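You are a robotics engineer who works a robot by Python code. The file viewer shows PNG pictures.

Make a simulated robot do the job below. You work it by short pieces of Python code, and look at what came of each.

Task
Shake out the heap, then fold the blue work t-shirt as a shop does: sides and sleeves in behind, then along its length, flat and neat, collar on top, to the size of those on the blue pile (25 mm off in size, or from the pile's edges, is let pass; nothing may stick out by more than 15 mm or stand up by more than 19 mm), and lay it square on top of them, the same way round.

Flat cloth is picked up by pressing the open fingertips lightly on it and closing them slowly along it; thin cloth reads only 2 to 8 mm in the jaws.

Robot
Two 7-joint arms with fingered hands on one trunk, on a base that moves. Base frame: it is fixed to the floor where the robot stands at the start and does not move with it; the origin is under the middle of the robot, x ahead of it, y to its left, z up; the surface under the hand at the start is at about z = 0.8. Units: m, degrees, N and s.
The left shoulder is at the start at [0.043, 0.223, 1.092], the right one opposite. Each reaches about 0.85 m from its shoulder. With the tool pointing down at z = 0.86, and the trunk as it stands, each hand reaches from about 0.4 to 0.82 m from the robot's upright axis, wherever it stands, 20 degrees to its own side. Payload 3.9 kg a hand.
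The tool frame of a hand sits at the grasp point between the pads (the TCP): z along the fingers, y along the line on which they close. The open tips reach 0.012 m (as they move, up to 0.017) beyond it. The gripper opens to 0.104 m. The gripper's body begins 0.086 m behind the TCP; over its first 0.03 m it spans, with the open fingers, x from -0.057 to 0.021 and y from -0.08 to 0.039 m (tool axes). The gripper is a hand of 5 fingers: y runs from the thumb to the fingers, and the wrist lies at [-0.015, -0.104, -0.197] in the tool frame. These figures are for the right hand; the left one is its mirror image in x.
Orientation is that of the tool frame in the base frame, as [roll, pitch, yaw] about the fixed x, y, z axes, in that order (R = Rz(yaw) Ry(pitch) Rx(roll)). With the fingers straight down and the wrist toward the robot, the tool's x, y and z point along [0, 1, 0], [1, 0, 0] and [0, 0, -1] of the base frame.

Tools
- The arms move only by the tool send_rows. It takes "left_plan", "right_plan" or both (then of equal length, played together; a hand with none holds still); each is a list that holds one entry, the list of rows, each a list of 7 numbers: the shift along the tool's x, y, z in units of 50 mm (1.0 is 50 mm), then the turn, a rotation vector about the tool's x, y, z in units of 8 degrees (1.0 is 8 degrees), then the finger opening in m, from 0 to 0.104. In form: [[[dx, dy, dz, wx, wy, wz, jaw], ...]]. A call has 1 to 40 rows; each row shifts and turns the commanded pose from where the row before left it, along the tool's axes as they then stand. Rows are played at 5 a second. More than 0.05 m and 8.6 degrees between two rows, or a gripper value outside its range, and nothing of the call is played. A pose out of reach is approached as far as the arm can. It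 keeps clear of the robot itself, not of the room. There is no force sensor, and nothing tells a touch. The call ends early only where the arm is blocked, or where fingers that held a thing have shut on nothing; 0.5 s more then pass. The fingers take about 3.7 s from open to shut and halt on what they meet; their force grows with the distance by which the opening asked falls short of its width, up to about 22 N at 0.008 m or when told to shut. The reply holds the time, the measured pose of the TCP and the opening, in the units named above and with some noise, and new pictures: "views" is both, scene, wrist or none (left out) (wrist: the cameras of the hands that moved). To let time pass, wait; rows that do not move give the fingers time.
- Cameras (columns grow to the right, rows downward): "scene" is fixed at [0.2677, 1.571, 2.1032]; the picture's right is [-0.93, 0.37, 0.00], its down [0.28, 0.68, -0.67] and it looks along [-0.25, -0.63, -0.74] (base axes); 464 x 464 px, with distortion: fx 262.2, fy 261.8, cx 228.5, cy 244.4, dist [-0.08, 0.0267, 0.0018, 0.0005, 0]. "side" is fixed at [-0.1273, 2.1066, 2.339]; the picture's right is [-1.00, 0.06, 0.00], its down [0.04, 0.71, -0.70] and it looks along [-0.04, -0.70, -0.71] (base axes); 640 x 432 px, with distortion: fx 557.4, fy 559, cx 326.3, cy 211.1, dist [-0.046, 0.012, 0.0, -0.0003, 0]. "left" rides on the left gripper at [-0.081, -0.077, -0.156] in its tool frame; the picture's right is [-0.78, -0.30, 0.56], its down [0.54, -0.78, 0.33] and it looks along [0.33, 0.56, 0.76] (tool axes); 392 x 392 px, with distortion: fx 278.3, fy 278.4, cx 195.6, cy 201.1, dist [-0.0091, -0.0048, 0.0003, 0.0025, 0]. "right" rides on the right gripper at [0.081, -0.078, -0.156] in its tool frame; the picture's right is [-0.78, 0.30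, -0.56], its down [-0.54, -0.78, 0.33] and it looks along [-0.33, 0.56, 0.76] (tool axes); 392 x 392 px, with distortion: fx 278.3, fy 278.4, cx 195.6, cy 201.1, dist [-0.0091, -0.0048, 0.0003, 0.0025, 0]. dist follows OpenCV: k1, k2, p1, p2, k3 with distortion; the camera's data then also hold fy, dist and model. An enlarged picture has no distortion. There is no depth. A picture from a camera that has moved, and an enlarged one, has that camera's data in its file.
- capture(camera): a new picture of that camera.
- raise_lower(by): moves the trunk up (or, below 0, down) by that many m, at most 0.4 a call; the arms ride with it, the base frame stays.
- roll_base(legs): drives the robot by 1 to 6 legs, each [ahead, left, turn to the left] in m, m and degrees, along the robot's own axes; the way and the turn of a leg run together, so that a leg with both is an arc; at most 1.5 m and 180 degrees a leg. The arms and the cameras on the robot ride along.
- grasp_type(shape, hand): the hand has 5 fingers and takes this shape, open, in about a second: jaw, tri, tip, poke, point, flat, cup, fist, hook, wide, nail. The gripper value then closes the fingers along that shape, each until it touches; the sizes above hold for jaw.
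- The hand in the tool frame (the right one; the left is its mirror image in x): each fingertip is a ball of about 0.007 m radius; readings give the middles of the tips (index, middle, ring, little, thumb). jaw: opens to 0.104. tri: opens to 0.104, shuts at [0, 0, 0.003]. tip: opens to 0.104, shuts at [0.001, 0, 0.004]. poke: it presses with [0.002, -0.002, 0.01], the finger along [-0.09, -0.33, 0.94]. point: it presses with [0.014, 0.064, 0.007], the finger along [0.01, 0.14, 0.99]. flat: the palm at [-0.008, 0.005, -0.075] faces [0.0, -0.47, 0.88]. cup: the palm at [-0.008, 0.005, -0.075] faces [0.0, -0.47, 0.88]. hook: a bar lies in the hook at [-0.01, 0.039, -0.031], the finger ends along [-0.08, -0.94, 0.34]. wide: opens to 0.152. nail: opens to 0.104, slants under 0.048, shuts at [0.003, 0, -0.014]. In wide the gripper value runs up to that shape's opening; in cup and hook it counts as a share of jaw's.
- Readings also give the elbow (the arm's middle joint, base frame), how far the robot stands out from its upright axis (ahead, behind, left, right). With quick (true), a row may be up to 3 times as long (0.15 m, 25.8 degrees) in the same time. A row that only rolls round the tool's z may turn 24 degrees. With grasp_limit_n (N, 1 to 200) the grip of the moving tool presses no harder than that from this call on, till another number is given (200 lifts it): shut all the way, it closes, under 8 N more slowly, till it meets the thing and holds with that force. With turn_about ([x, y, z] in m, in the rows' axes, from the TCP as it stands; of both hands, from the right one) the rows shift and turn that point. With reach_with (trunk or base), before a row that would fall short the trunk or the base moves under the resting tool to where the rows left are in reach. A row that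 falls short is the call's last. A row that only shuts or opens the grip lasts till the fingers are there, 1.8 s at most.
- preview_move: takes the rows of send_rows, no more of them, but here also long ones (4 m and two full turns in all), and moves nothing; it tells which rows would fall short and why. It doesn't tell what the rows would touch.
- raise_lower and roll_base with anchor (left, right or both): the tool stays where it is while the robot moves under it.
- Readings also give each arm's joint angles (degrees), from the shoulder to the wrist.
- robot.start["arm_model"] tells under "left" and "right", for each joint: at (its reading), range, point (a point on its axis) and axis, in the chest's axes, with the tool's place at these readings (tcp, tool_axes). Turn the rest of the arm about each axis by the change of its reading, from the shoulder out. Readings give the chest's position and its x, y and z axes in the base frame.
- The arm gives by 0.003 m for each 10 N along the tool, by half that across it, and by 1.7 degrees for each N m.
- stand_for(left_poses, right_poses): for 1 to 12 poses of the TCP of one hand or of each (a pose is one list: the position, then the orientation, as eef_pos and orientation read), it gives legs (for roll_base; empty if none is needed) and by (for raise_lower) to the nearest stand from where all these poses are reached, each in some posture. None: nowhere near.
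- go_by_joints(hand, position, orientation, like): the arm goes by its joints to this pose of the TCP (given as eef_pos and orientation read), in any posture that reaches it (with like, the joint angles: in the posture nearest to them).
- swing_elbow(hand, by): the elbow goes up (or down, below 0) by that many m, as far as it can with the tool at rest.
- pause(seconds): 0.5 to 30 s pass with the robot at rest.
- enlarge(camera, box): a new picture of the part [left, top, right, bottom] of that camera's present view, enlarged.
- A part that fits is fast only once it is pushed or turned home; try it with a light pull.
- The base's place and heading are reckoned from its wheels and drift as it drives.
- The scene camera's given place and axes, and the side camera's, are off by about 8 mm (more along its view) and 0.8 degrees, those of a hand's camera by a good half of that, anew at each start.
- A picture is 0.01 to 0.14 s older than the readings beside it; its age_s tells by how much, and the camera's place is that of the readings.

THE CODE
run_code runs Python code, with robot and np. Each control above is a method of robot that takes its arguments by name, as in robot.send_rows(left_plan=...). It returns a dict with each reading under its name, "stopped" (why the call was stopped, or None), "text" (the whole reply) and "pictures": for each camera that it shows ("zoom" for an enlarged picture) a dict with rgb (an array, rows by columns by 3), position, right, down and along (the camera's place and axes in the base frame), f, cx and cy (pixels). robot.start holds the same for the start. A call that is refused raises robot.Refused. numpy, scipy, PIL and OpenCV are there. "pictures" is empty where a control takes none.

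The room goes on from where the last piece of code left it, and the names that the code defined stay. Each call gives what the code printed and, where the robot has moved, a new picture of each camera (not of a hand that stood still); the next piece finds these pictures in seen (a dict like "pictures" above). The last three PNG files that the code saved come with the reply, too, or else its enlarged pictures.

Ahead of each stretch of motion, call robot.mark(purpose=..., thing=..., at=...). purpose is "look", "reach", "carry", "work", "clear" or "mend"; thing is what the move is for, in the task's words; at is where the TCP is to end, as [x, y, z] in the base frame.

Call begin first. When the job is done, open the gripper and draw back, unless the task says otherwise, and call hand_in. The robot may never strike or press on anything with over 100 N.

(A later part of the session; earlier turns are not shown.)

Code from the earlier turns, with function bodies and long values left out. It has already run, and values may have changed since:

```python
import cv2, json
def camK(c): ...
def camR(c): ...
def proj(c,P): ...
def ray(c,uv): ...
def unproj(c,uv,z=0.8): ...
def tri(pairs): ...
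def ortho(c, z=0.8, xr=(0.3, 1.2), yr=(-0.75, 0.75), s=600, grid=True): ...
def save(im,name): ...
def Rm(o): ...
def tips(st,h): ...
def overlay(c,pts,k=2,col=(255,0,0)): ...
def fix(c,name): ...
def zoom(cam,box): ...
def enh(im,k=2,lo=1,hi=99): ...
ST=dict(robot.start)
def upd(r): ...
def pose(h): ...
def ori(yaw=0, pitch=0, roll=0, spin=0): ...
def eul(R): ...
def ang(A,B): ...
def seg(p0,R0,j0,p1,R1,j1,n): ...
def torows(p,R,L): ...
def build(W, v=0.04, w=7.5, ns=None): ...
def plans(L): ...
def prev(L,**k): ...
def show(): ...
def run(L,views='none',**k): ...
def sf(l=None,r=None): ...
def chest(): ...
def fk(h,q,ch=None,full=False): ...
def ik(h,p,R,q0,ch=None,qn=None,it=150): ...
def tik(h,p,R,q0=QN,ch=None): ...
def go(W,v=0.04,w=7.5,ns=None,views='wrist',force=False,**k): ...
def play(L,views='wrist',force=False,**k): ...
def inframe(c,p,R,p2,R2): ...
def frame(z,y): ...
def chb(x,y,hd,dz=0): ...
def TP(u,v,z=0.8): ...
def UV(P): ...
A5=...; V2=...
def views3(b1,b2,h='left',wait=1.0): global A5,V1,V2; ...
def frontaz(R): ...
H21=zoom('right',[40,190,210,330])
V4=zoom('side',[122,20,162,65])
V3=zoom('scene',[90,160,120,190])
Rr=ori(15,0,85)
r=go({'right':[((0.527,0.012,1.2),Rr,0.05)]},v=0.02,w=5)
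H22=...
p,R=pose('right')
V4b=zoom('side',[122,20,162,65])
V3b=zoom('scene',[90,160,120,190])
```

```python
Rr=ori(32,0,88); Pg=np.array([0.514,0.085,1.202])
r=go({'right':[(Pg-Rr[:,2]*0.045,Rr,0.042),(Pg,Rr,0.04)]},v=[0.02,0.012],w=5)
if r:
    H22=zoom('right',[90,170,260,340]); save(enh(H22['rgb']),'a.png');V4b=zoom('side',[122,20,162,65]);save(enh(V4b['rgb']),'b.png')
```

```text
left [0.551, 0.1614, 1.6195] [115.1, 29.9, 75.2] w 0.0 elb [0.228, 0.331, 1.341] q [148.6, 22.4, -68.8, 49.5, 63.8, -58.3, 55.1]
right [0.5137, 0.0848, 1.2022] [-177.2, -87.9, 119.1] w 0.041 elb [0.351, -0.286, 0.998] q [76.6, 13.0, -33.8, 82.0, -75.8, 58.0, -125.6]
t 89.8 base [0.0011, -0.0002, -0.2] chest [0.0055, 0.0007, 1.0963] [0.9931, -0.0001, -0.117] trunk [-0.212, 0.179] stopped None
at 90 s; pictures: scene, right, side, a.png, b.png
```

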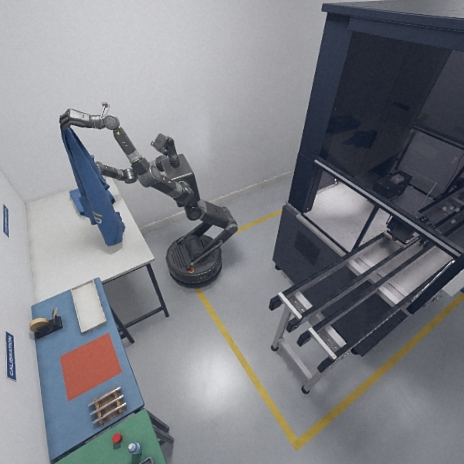

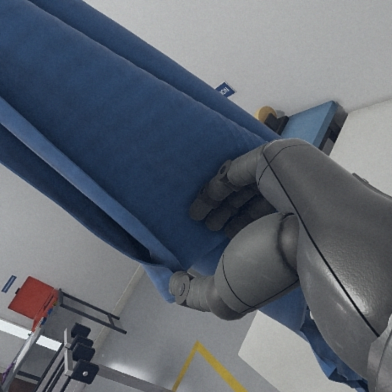

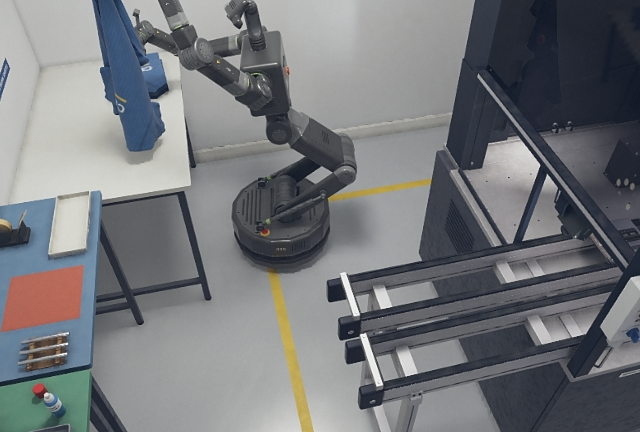

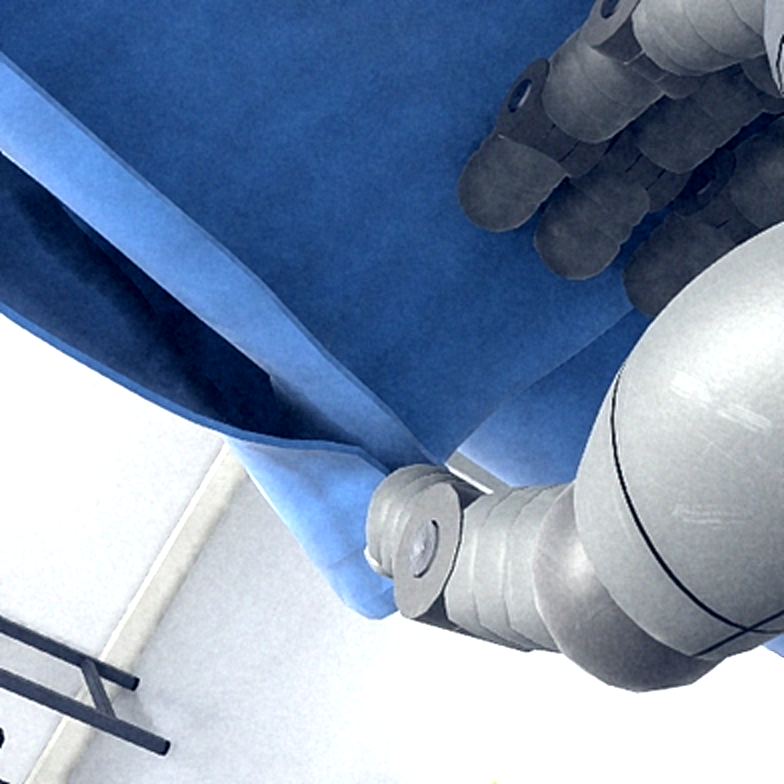

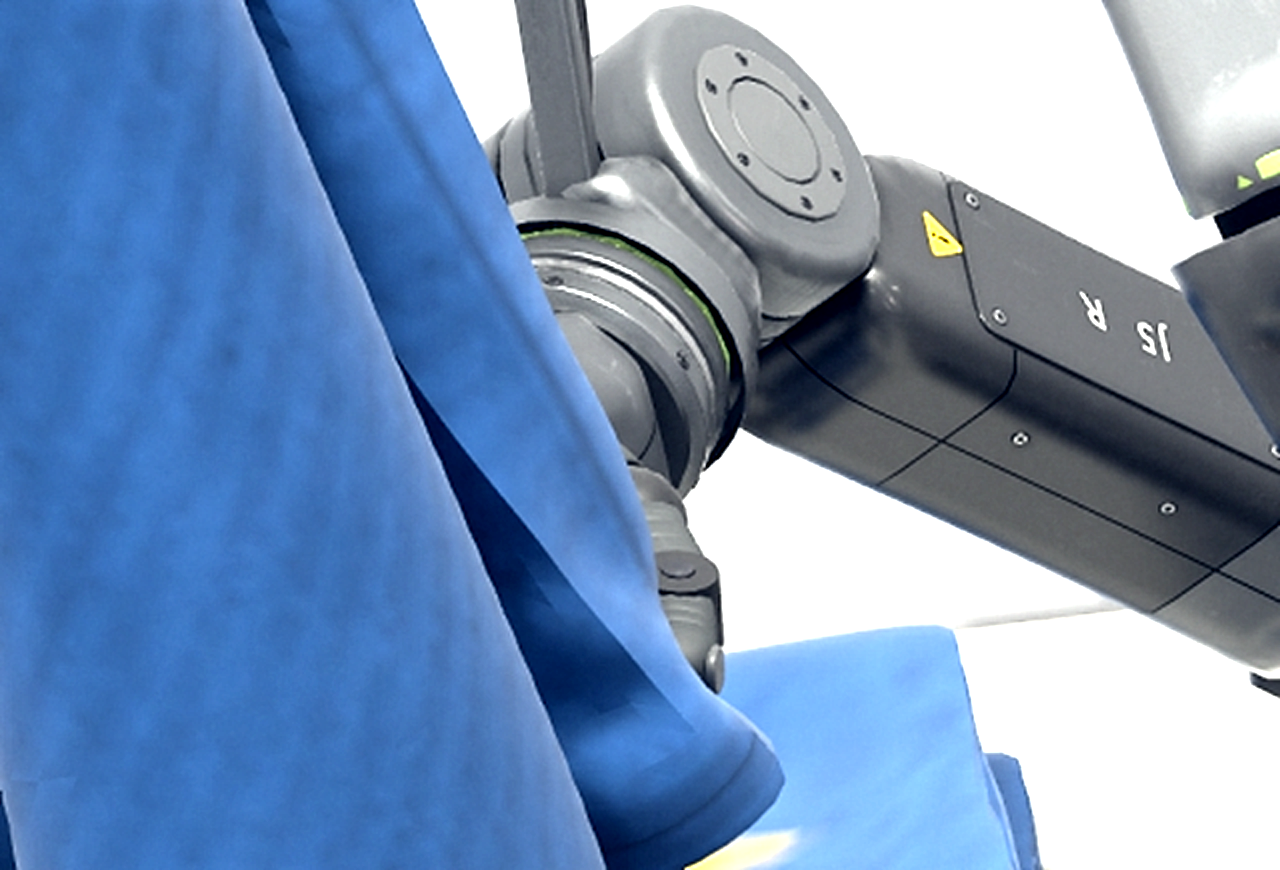

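```python
H23=zoom('right',[90,170,260,340]); save(enh(H23['rgb']),'a.png');V4b=zoom('side',[125,25,165,70]);V3b=zoom('scene',[92,162,122,192]);save(enh(V4b['rgb']),'b.png');save(enh(V3b['rgb']),'c.png')
p,R=pose('right')
for k,uv,z in[('bend',(375,617),1.182),('corner',(470,515),1.185),('front',(355,450),1.207),('back',(345,360),1.209)]:
    P=unproj(H22,[np.array(uv)/2],z)[0]; print(k,P.round(3),((P-p)@R).round(3))
```

```text
bend [0.468 0.11  1.182] [-0.019 -0.026  0.046]
corner [0.493 0.097 1.185] [-0.016 -0.011  0.022]
front [0.492 0.099 1.207] [ 0.006 -0.011  0.023]
back [0.501 0.119 1.209] [0.008 0.007 0.036]
at 92 s; pictures: a.png, b.png, c.png
```

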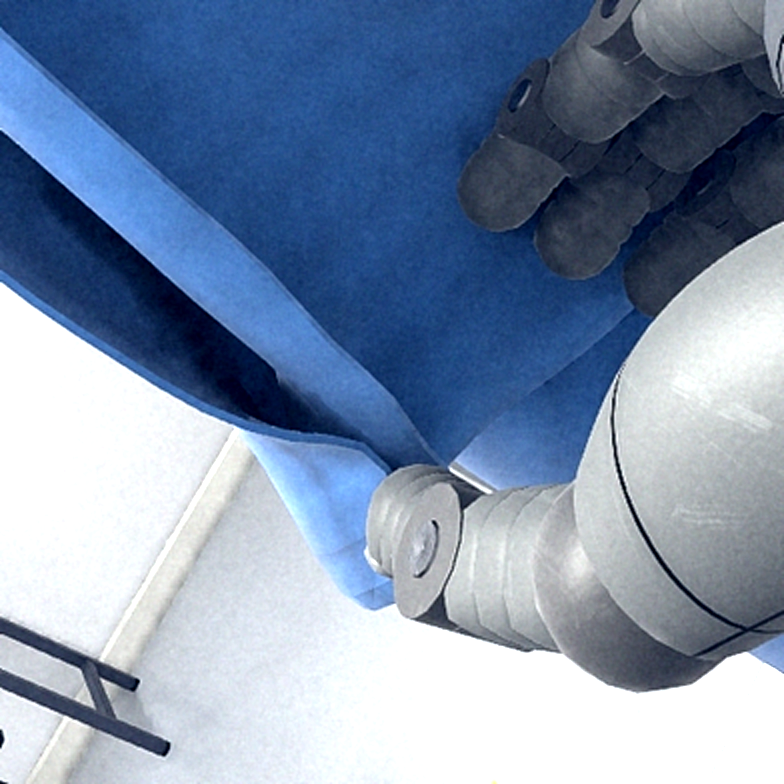

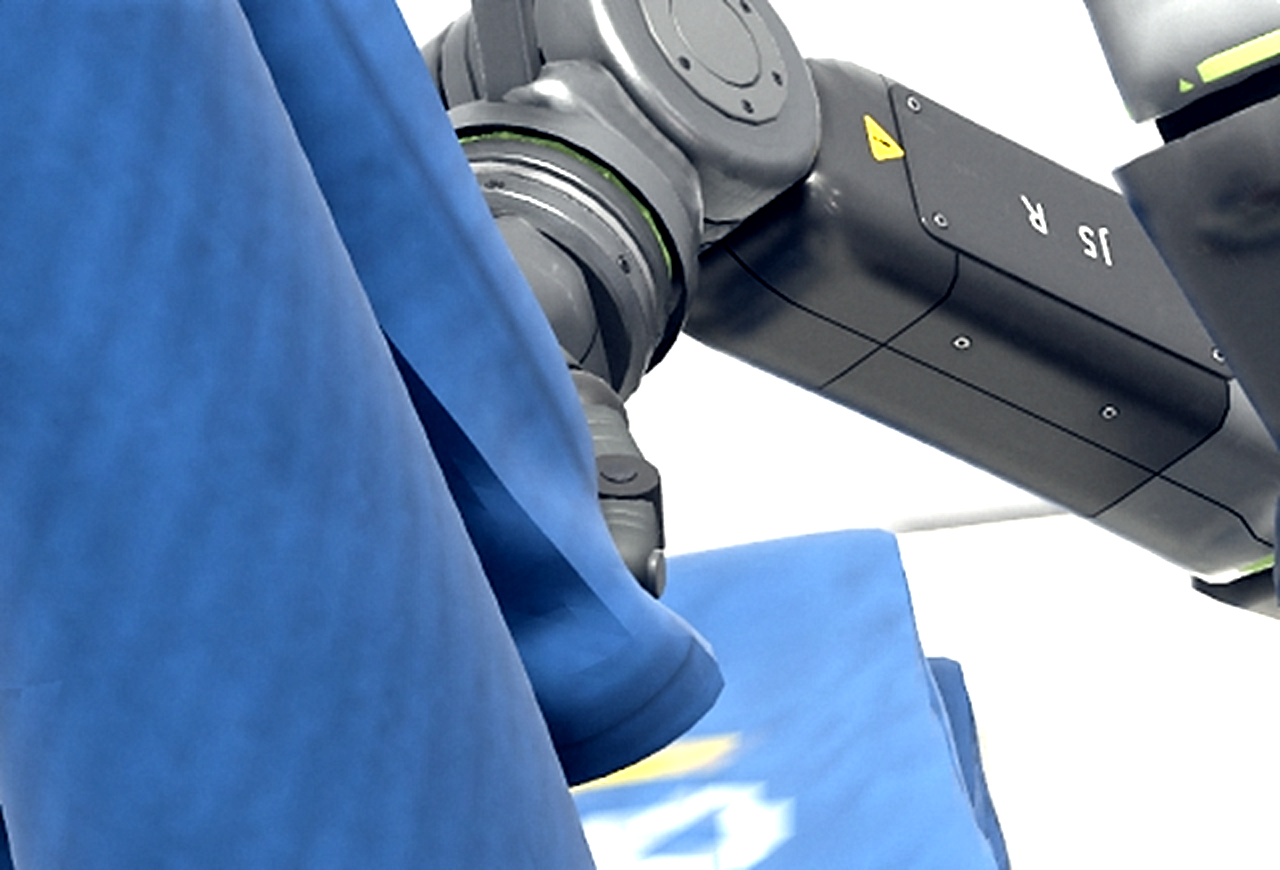

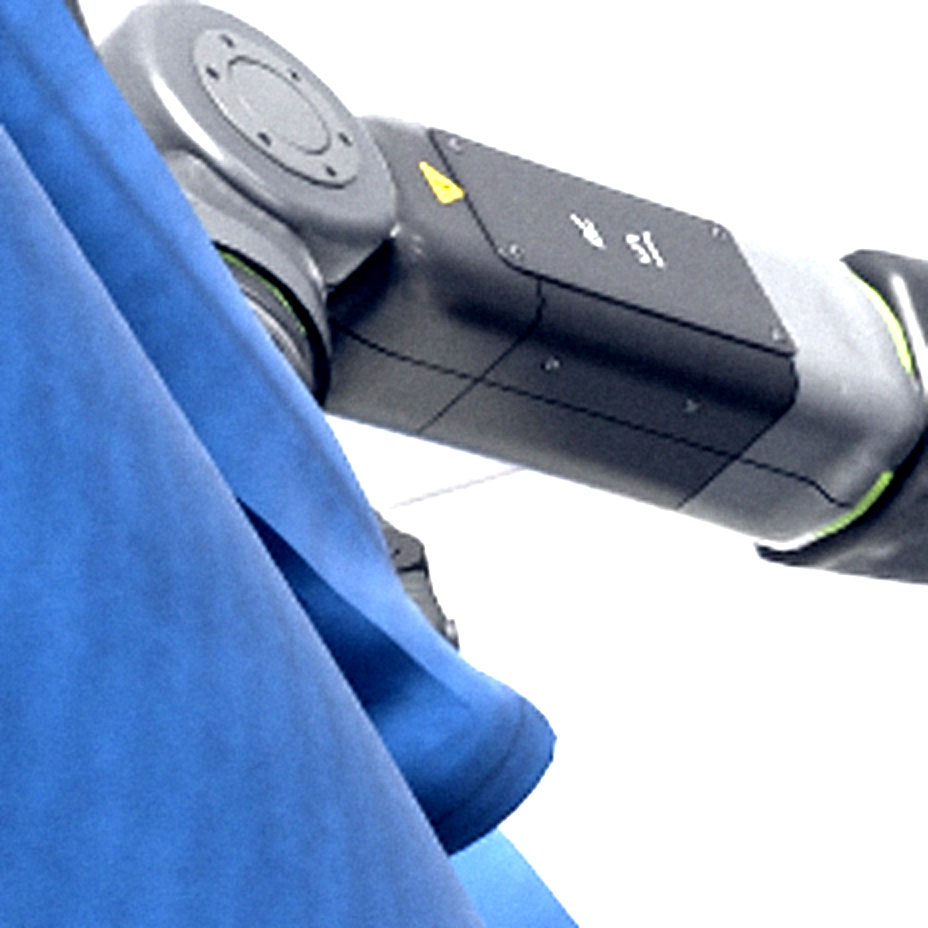

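```python
G=pose('left')[0]
def ondist(c,uv,d):
    r_=ray(c,[uv])[0]; o=c['position']-G; b=o@r_; disc=b*b-(o@o-d*d); return c['position']+r_*(-b+np.sqrt(max(disc,0)))
for nm,c,pp in[('rest',H21,[((415,505),1.184),((345,605),1.182),((415,470),1.178),((560,352),1.174),((738,170),1.165)]),('pushed',H23,[((470,515),1.186),((372,608),1.184),((440,465),1.18),((630,310),1.176)])]:
    for uv,z in pp:
        P=unproj(c,[np.array(uv)/2],z)[0]; print(nm,uv,P.round(3),((P-p)@R).round(3),round(np.linalg.norm(P-G),3))
print(tri([(V4b,(722/2,680/2)),(V3b,(556/2,740/2)),(H23,(372/2,608/2))]))
```

```text
rest (415, 505) [0.514 0.066 1.184] [-0.019 -0.01  -0.015] 0.447
rest (345, 605) [0.493 0.081 1.182] [-0.02  -0.019  0.009] 0.449
rest (415, 470) [0.524 0.09  1.178] [-0.024  0.012  0.   ] 0.448
rest (560, 352) [0.553 0.056 1.174] [-0.03   0.018 -0.044] 0.458
rest (738, 170) [0.601 0.031 1.165] [-0.04   0.046 -0.09 ] 0.475
pushed (470, 515) [0.493 0.095 1.186] [-0.016 -0.012  0.02 ] 0.442
pushed (372, 608) [0.469 0.108 1.184] [-0.017 -0.025  0.044] 0.446
pushed (440, 465) [0.493 0.124 1.18 ] [-0.021  0.003  0.045] 0.445
pushed (630, 310) [0.535 0.105 1.176] [-0.026  0.029  0.007] 0.447
(array([0.4677695 , 0.1001205 , 1.18815383]), [array([-5.1,  2.8]), array([-3.9,  0.5]), array([-6.4, 11. ])])
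at 92 s; pictures: none, as the robot has not moved
```

```python
Rr=ori(36,0,88)
r=go({'right':[((0.514,0.060,1.199),Rr,0.025),(None,None,0.025),((0.496,0.076,1.199),Rr,0.022)]},v=0.008,w=5,ns=[4,2,3])
if r:
    H22=zoom('right',[100,170,270,340]); save(enh(H22['rgb']),'a.png');V4b=zoom('side',[122,20,162,65]);save(enh(V4b['rgb']),'b.png')
```

```text
left [0.5513, 0.161, 1.6194] [115.2, 29.9, 75.3] w 0.0 elb [0.228, 0.331, 1.341] q [148.6, 22.4, -68.8, 49.5, 63.8, -58.3, 55.1]
right [0.4964, 0.0757, 1.1986] [-179.9, -88.2, 125.9] w 0.0217 elb [0.348, -0.289, 0.991] q [75.2, 13.4, -32.5, 83.0, -72.2, 61.1, -127.7]
t 93.9 base [0.0011, -0.0002, -0.2] chest [0.0056, 0.0006, 1.0963] [0.9931, -0.0001, -0.1172] trunk [-0.212, 0.179] stopped None
at 94 s; pictures: scene, right, side, a.png, b.png
```

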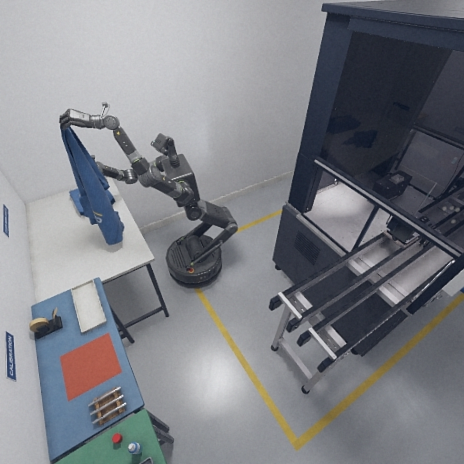

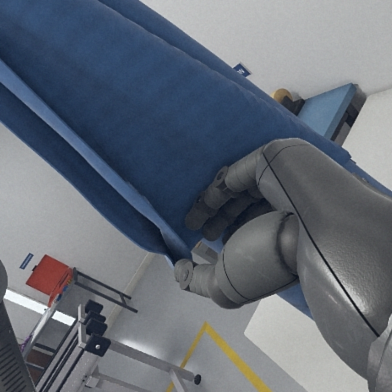

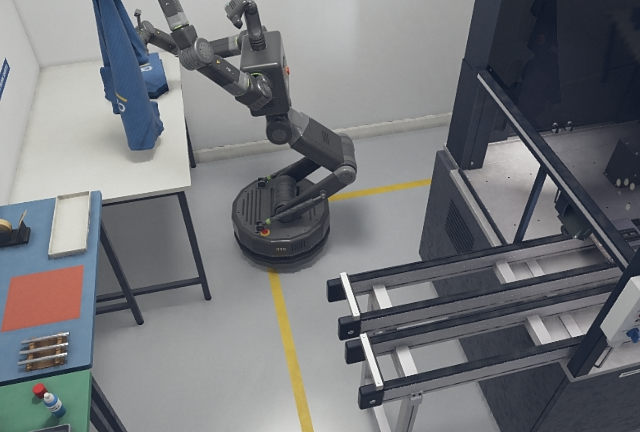

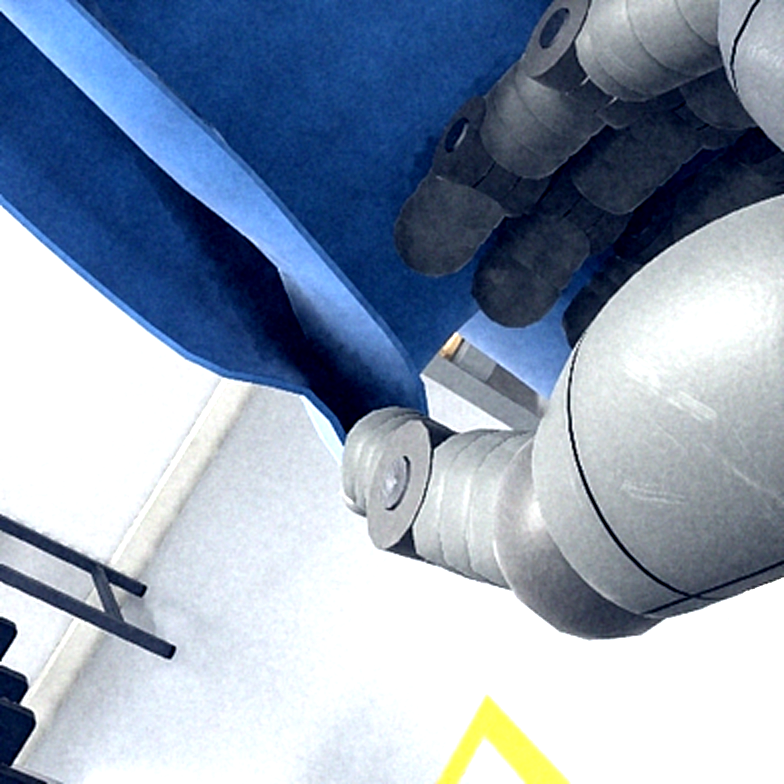

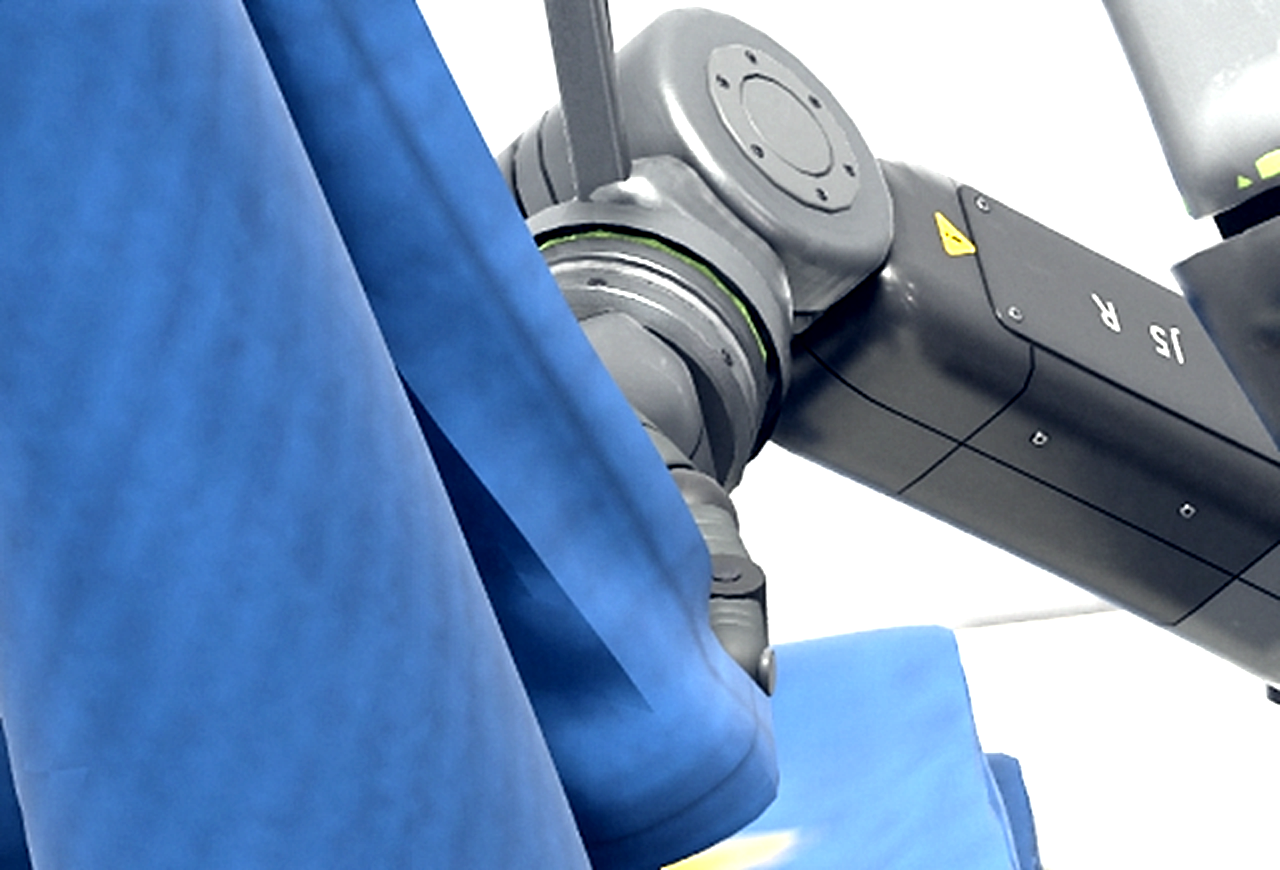

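```python
H23=zoom('right',[140,200,230,290]); save(enh(H23['rgb']),'a.png');V4b=zoom('side',[135,35,160,62]);save(enh(V4b['rgb']),'b.png')
p,R=pose('right')
for uv,z in[((305,395),1.207),((345,440),1.195),((400,360),1.2),((425,410),1.19),((425,372),1.18),((410,470),1.185),((215,375),1.222)]:
    P=unproj(H22,[np.array(uv)/2],z)[0]; print(uv,P.round(3),((P-p)@R).round(3))
```

```text
(305, 395) [0.48  0.095 1.207] [ 0.009 -0.002  0.025]
(345, 440) [0.476 0.098 1.195] [-0.003 -0.003  0.031]
(400, 360) [0.493 0.088 1.2  ] [0.002 0.005 0.012]
(425, 410) [0.488 0.091 1.19 ] [-0.008  0.002  0.017]
(425, 372) [0.489 0.119 1.18 ] [-0.017  0.019  0.04 ]
(410, 470) [0.478 0.093 1.185] [-0.013 -0.005  0.025]
(215, 375) [0.476 0.093 1.222] [ 0.024 -0.007  0.025]
at 96 s; pictures: a.png, b.png
```

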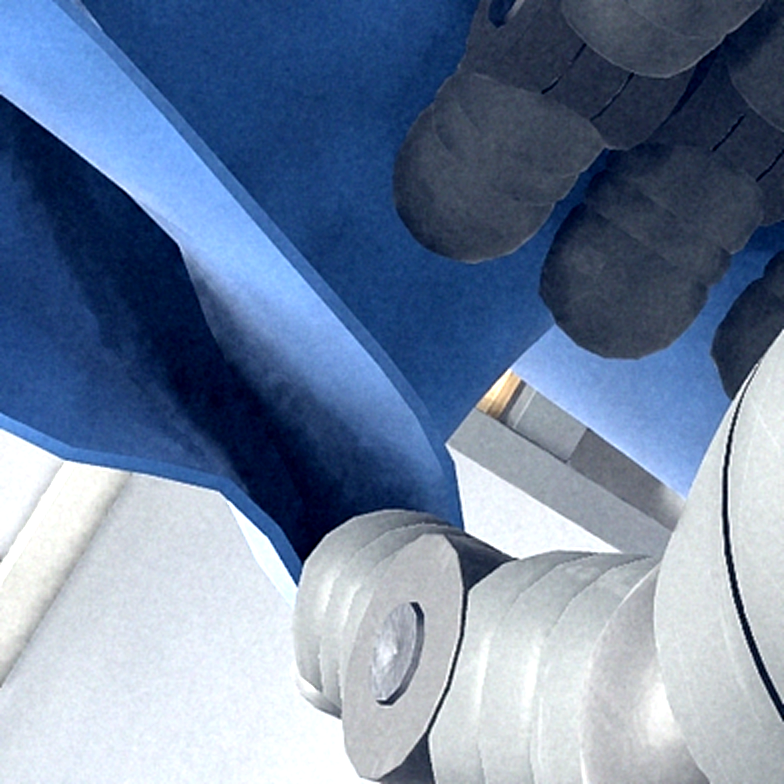

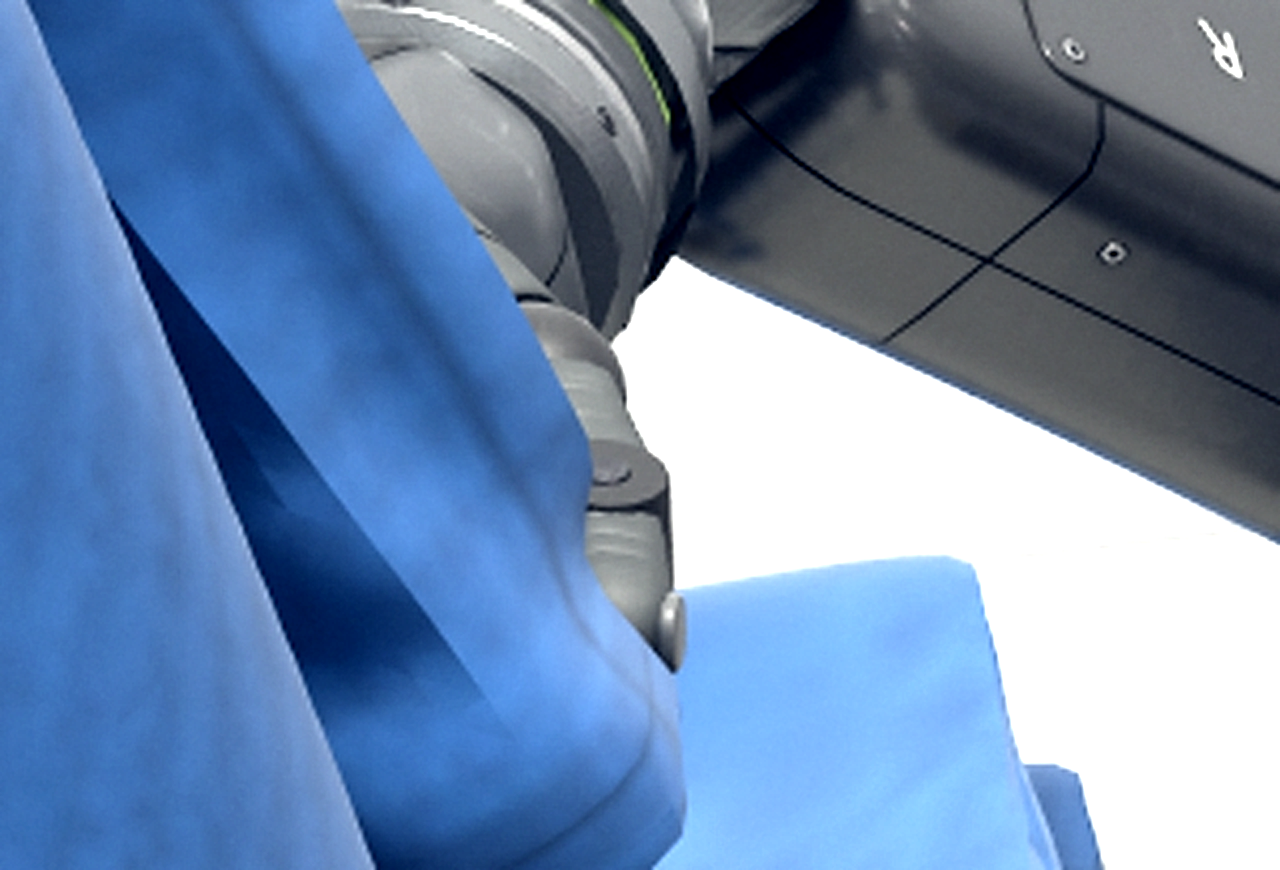

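```python
Rr=ori(8,0,103)
r=go({'right':[((0.494,0.078,1.199),Rr,0.027),((0.488,0.083,1.199),Rr,0.027)]},v=0.008,w=5,ns=[6,3])
if r:
    H22=zoom('right',[100,170,270,340]); save(enh(H22['rgb']),'a.png');V4b=zoom('side',[122,20,162,65]);save(enh(V4b['rgb']),'b.png')
```

```text
left [0.5513, 0.1609, 1.6193] [115.2, 29.9, 75.3] w 0.0 elb [0.228, 0.331, 1.341] q [148.6, 22.4, -68.8, 49.5, 63.8, -58.3, 55.0]
right [0.4882, 0.0834, 1.1994] [-0.5, -77.1, -81.5] w 0.0258 elb [0.312, -0.306, 0.924] q [61.6, 16.6, -35.3, 112.6, -127.1, 37.9, -74.1]
t 98.7 base [0.0011, -0.0002, -0.2] chest [0.0053, 0.0007, 1.0963] [0.9931, -0.0001, -0.1169] trunk [-0.212, 0.179] stopped None
at 99 s; pictures: scene, right, side, a.png, b.png
```

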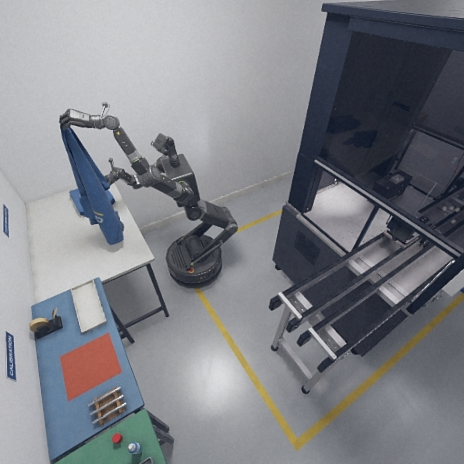

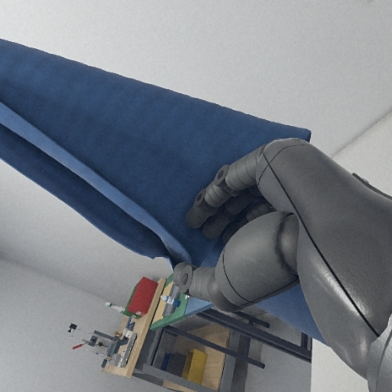

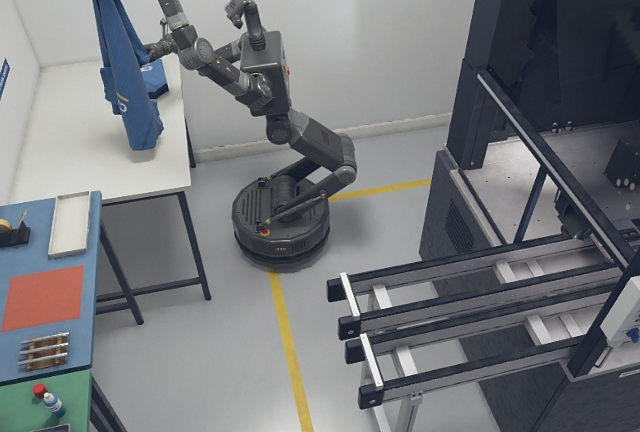

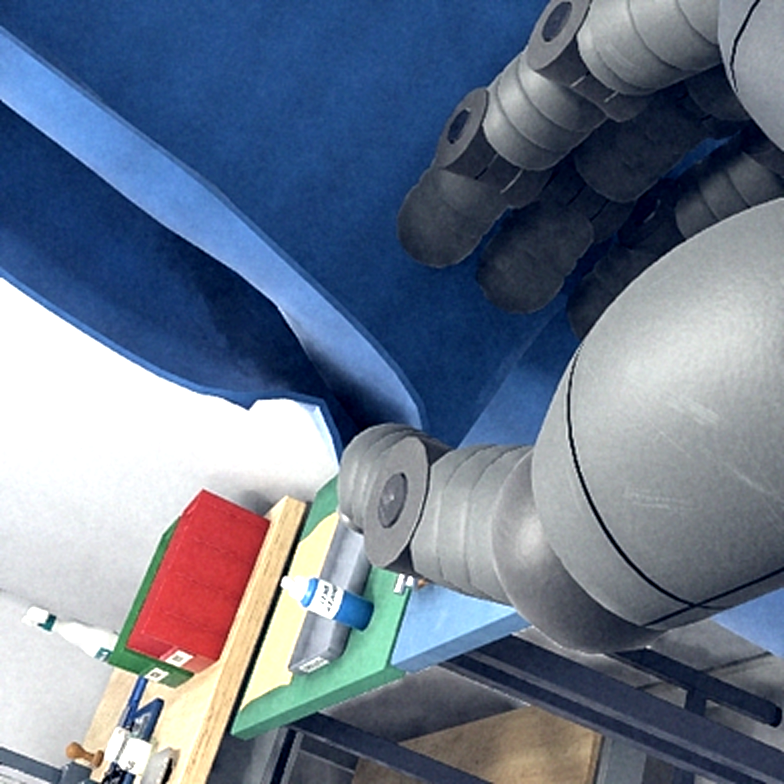

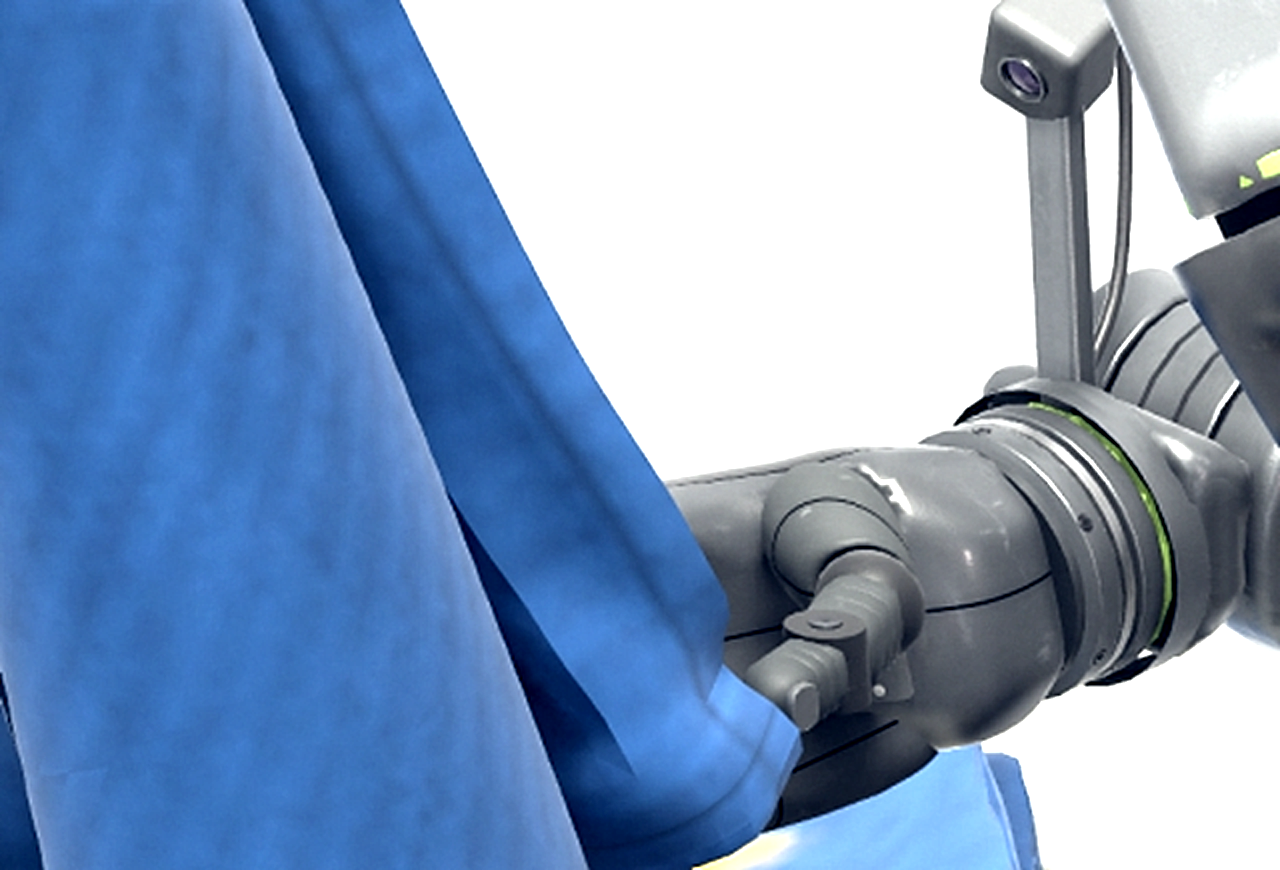

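```python
p,R=pose('right')
r=go({'right':[(p+Rr@np.array([0,-0.012,-0.003]),Rr,0.052),(p+Rr@np.array([0,-0.017,0.007]),Rr,0.052)]},v=0.008,w=5,ns=[5,3])
if r:
    H22=zoom('right',[100,170,270,340]); save(enh(H22['rgb']),'a.png');V4b=zoom('side',[122,20,162,65]);save(enh(V4b['rgb']),'b.png')
```

```text
left [0.5513, 0.1611, 1.6193] [115.2, 29.9, 75.3] w 0.0 elb [0.228, 0.331, 1.341] q [148.6, 22.4, -68.8, 49.5, 63.8, -58.3, 55.0]
right [0.4699, 0.0884, 1.2003] [0.0, -77.1, -82.0] w 0.0503 elb [0.31, -0.299, 0.917] q [60.4, 15.4, -34.9, 116.1, -131.1, 40.5, -70.9]
t 100.7 base [0.0011, -0.0002, -0.2] chest [0.0053, 0.0007, 1.0963] [0.9932, -0.0001, -0.1168] trunk [-0.212, 0.179] stopped None
at 101 s; pictures: scene, right, side, a.png, b.png
```

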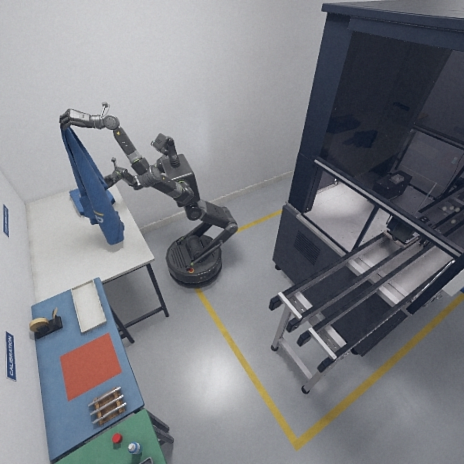

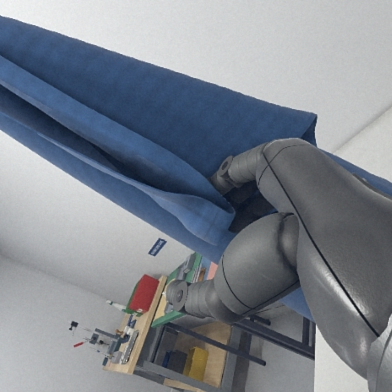

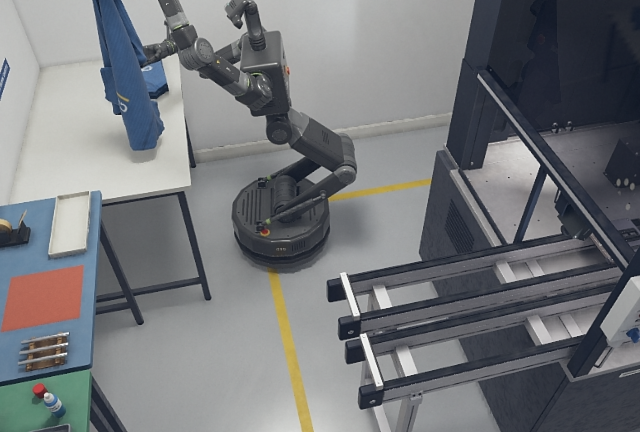

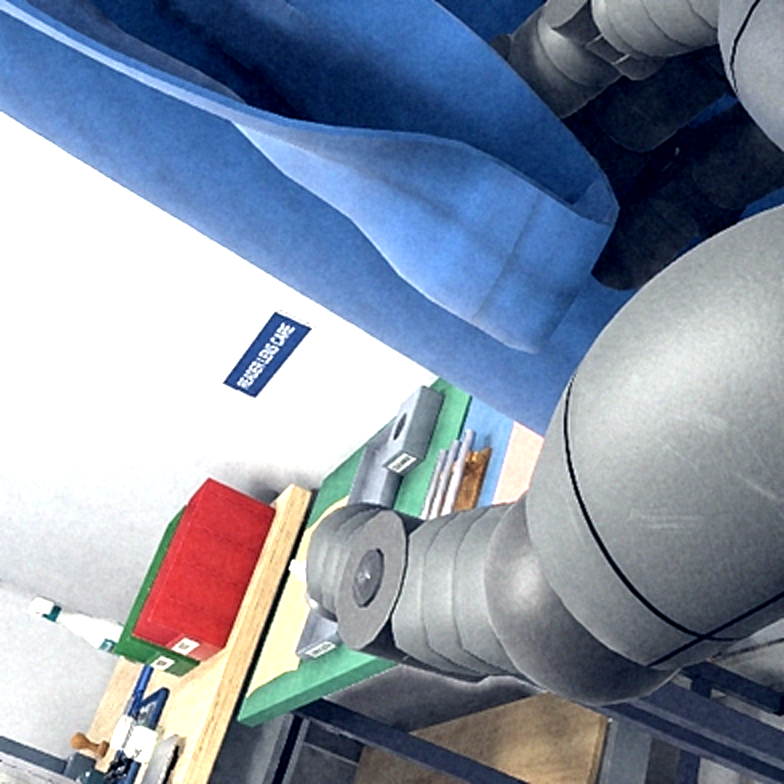

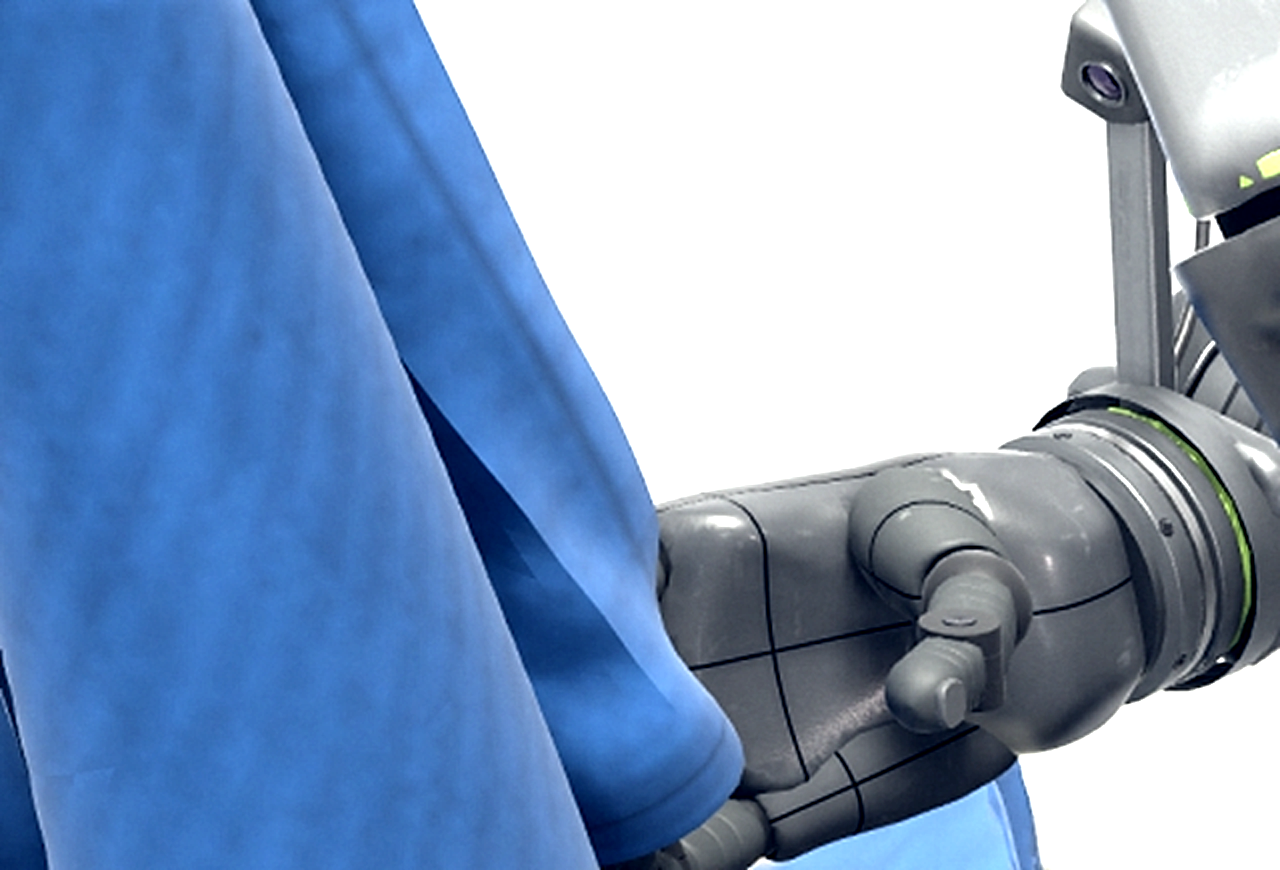

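```python
p,R=pose('right')
r=go({'right':[(p+Rr@np.array([0,0.021,0.0]),Rr,0.004),(None,None,0.0),(None,None,0.0)]},v=0.008,w=5,ns=[9,1,2])
if r:
    print(ST['right_fingertips'])
    H22=zoom('right',[110,160,280,330]); save(enh(H22['rgb']),'a.png');V4b=zoom('side',[122,20,162,65]);save(enh(V4b['rgb']),'b.png')
```

```text
left [0.5514, 0.161, 1.6193] [115.2, 29.9, 75.3] w 0.0 elb [0.228, 0.331, 1.341] q [148.6, 22.4, -68.8, 49.5, 63.8, -58.3, 55.0]
right [0.4906, 0.0909, 1.2002] [-0.5, -77.0, -81.5] w 0.0011 elb [0.315, -0.299, 0.925] q [62.1, 15.4, -35.9, 111.5, -128.1, 37.9, -73.9]
t 104.6 base [0.0011, -0.0002, -0.2] chest [0.0053, 0.0006, 1.0963] [0.9931, 0.0, -0.1169] trunk [-0.212, 0.179] stopped None
[[0.0013, 0.006, 0.0039], [-0.0107, 0.0068, 0.0044], [-0.027, 0.0004, 0.0011], [-0.042, 0.0027, -0.0119], [-0.0025, -0.0048, 0.0007]]
at 105 s; pictures: scene, right, side, a.png, b.png
```

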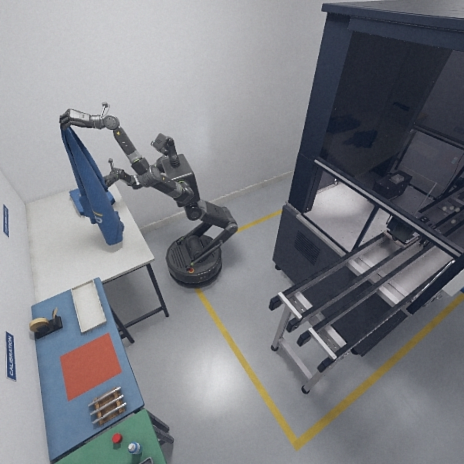

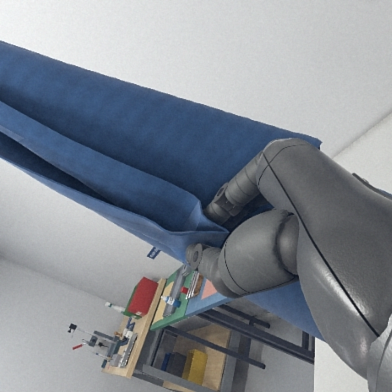

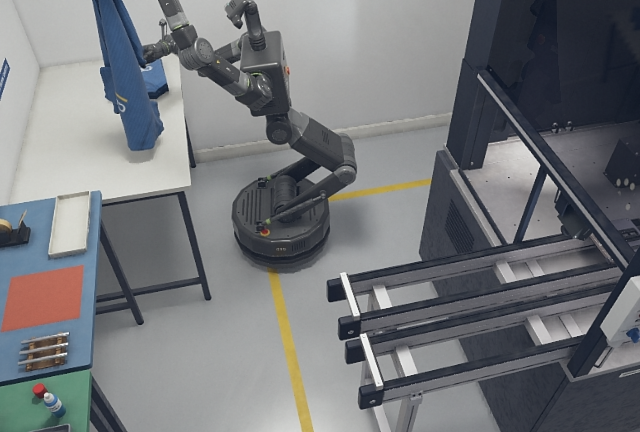

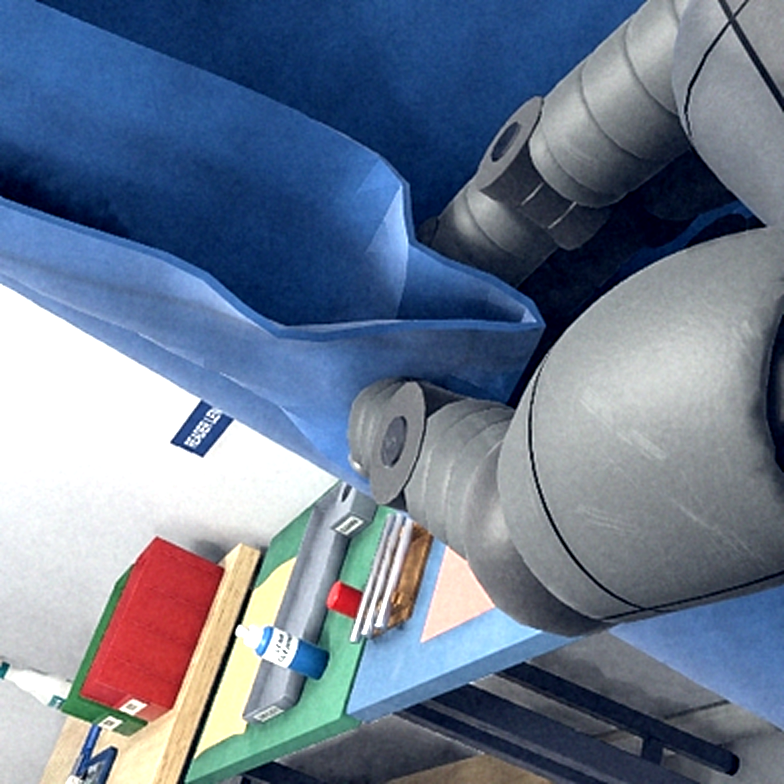

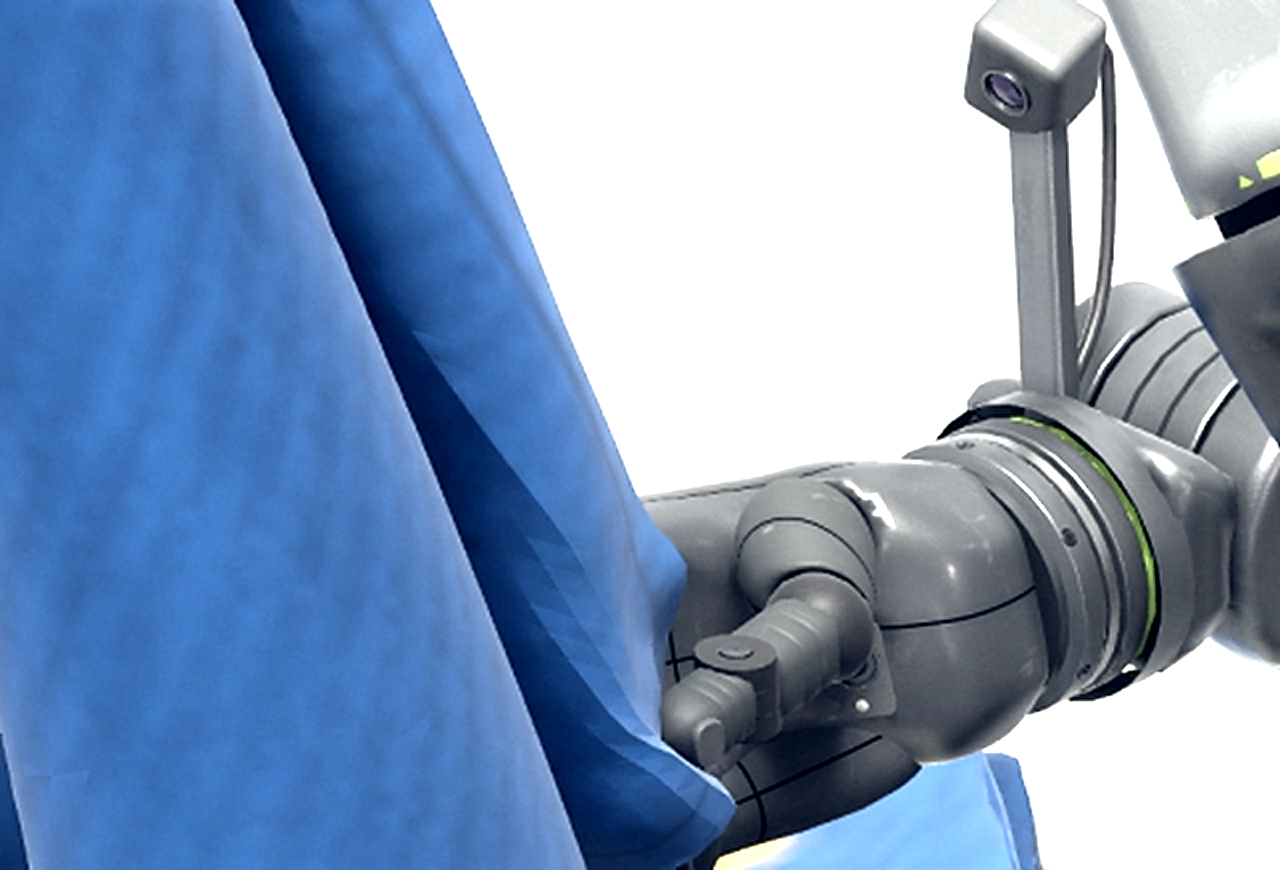

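```python
robot.mark(purpose='work',thing='blue work t-shirt (spread it by the hem corners)',at=[0.56,-0.2,1.54])
W={'left':[((0.555,0.19,1.61),ori(-16,65,-32),0),((0.57,0.22,1.58),ori(-15,68,-32),0),((0.58,0.225,1.55),ori(-12,70,-35),0)],
   'right':[((0.52,0.0,1.25),ori(10,15,85),0),((0.56,-0.12,1.38),ori(12,45,58),0),((0.58,-0.19,1.55),ori(12,70,35),0)]}
L=build(W,v=0.035,w=6); print([float(round(np.linalg.norm(a[0]-b[0]),3)) for a,b in zip(L['left'],L['right'])])
r=play(L)
if r:
    views3([30,90,170,240],[50,0,230,150],'right',wait=1.0)
    B1=zoom('side',[220,20,380,280]); B2=zoom('scene',[140,150,260,300])
    save(np.hstack([cv2.resize(B1['rgb'],None,fx=2,fy=2),cv2.copyMakeBorder(cv2.resize(B2['rgb'],None,fx=2,fy=2)[:870],0,0,0,0,0)]),'c.png')
```

```text
[0.42, 0.413, 0.41, 0.409, 0.399, 0.392, 0.388, 0.385, 0.386, 0.389, 0.395, 0.39, 0.389, 0.391, 0.396, 0.404, 0.415]
left [0.5798, 0.225, 1.5499] [109.9, 34.9, 77.8] w 0.0 elb [0.237, 0.41, 1.28] q [139.1, 38.0, -71.2, 72.7, 50.4, -55.4, 74.8]
right [0.5784, -0.1911, 1.5505] [110.1, -34.9, 101.9] w 0.0001 elb [0.291, -0.366, 1.254] q [127.0, 28.4, -47.3, 73.4, -144.2, 66.7, -112.6]
t 109.2 base [0.0011, -0.0002, -0.2] chest [0.0048, 0.0005, 1.0972] [0.9933, 0.0, -0.1155] trunk [-0.212, 0.179] stopped None
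at 112 s; pictures: scene, right, left, side, a.png, b.png
```

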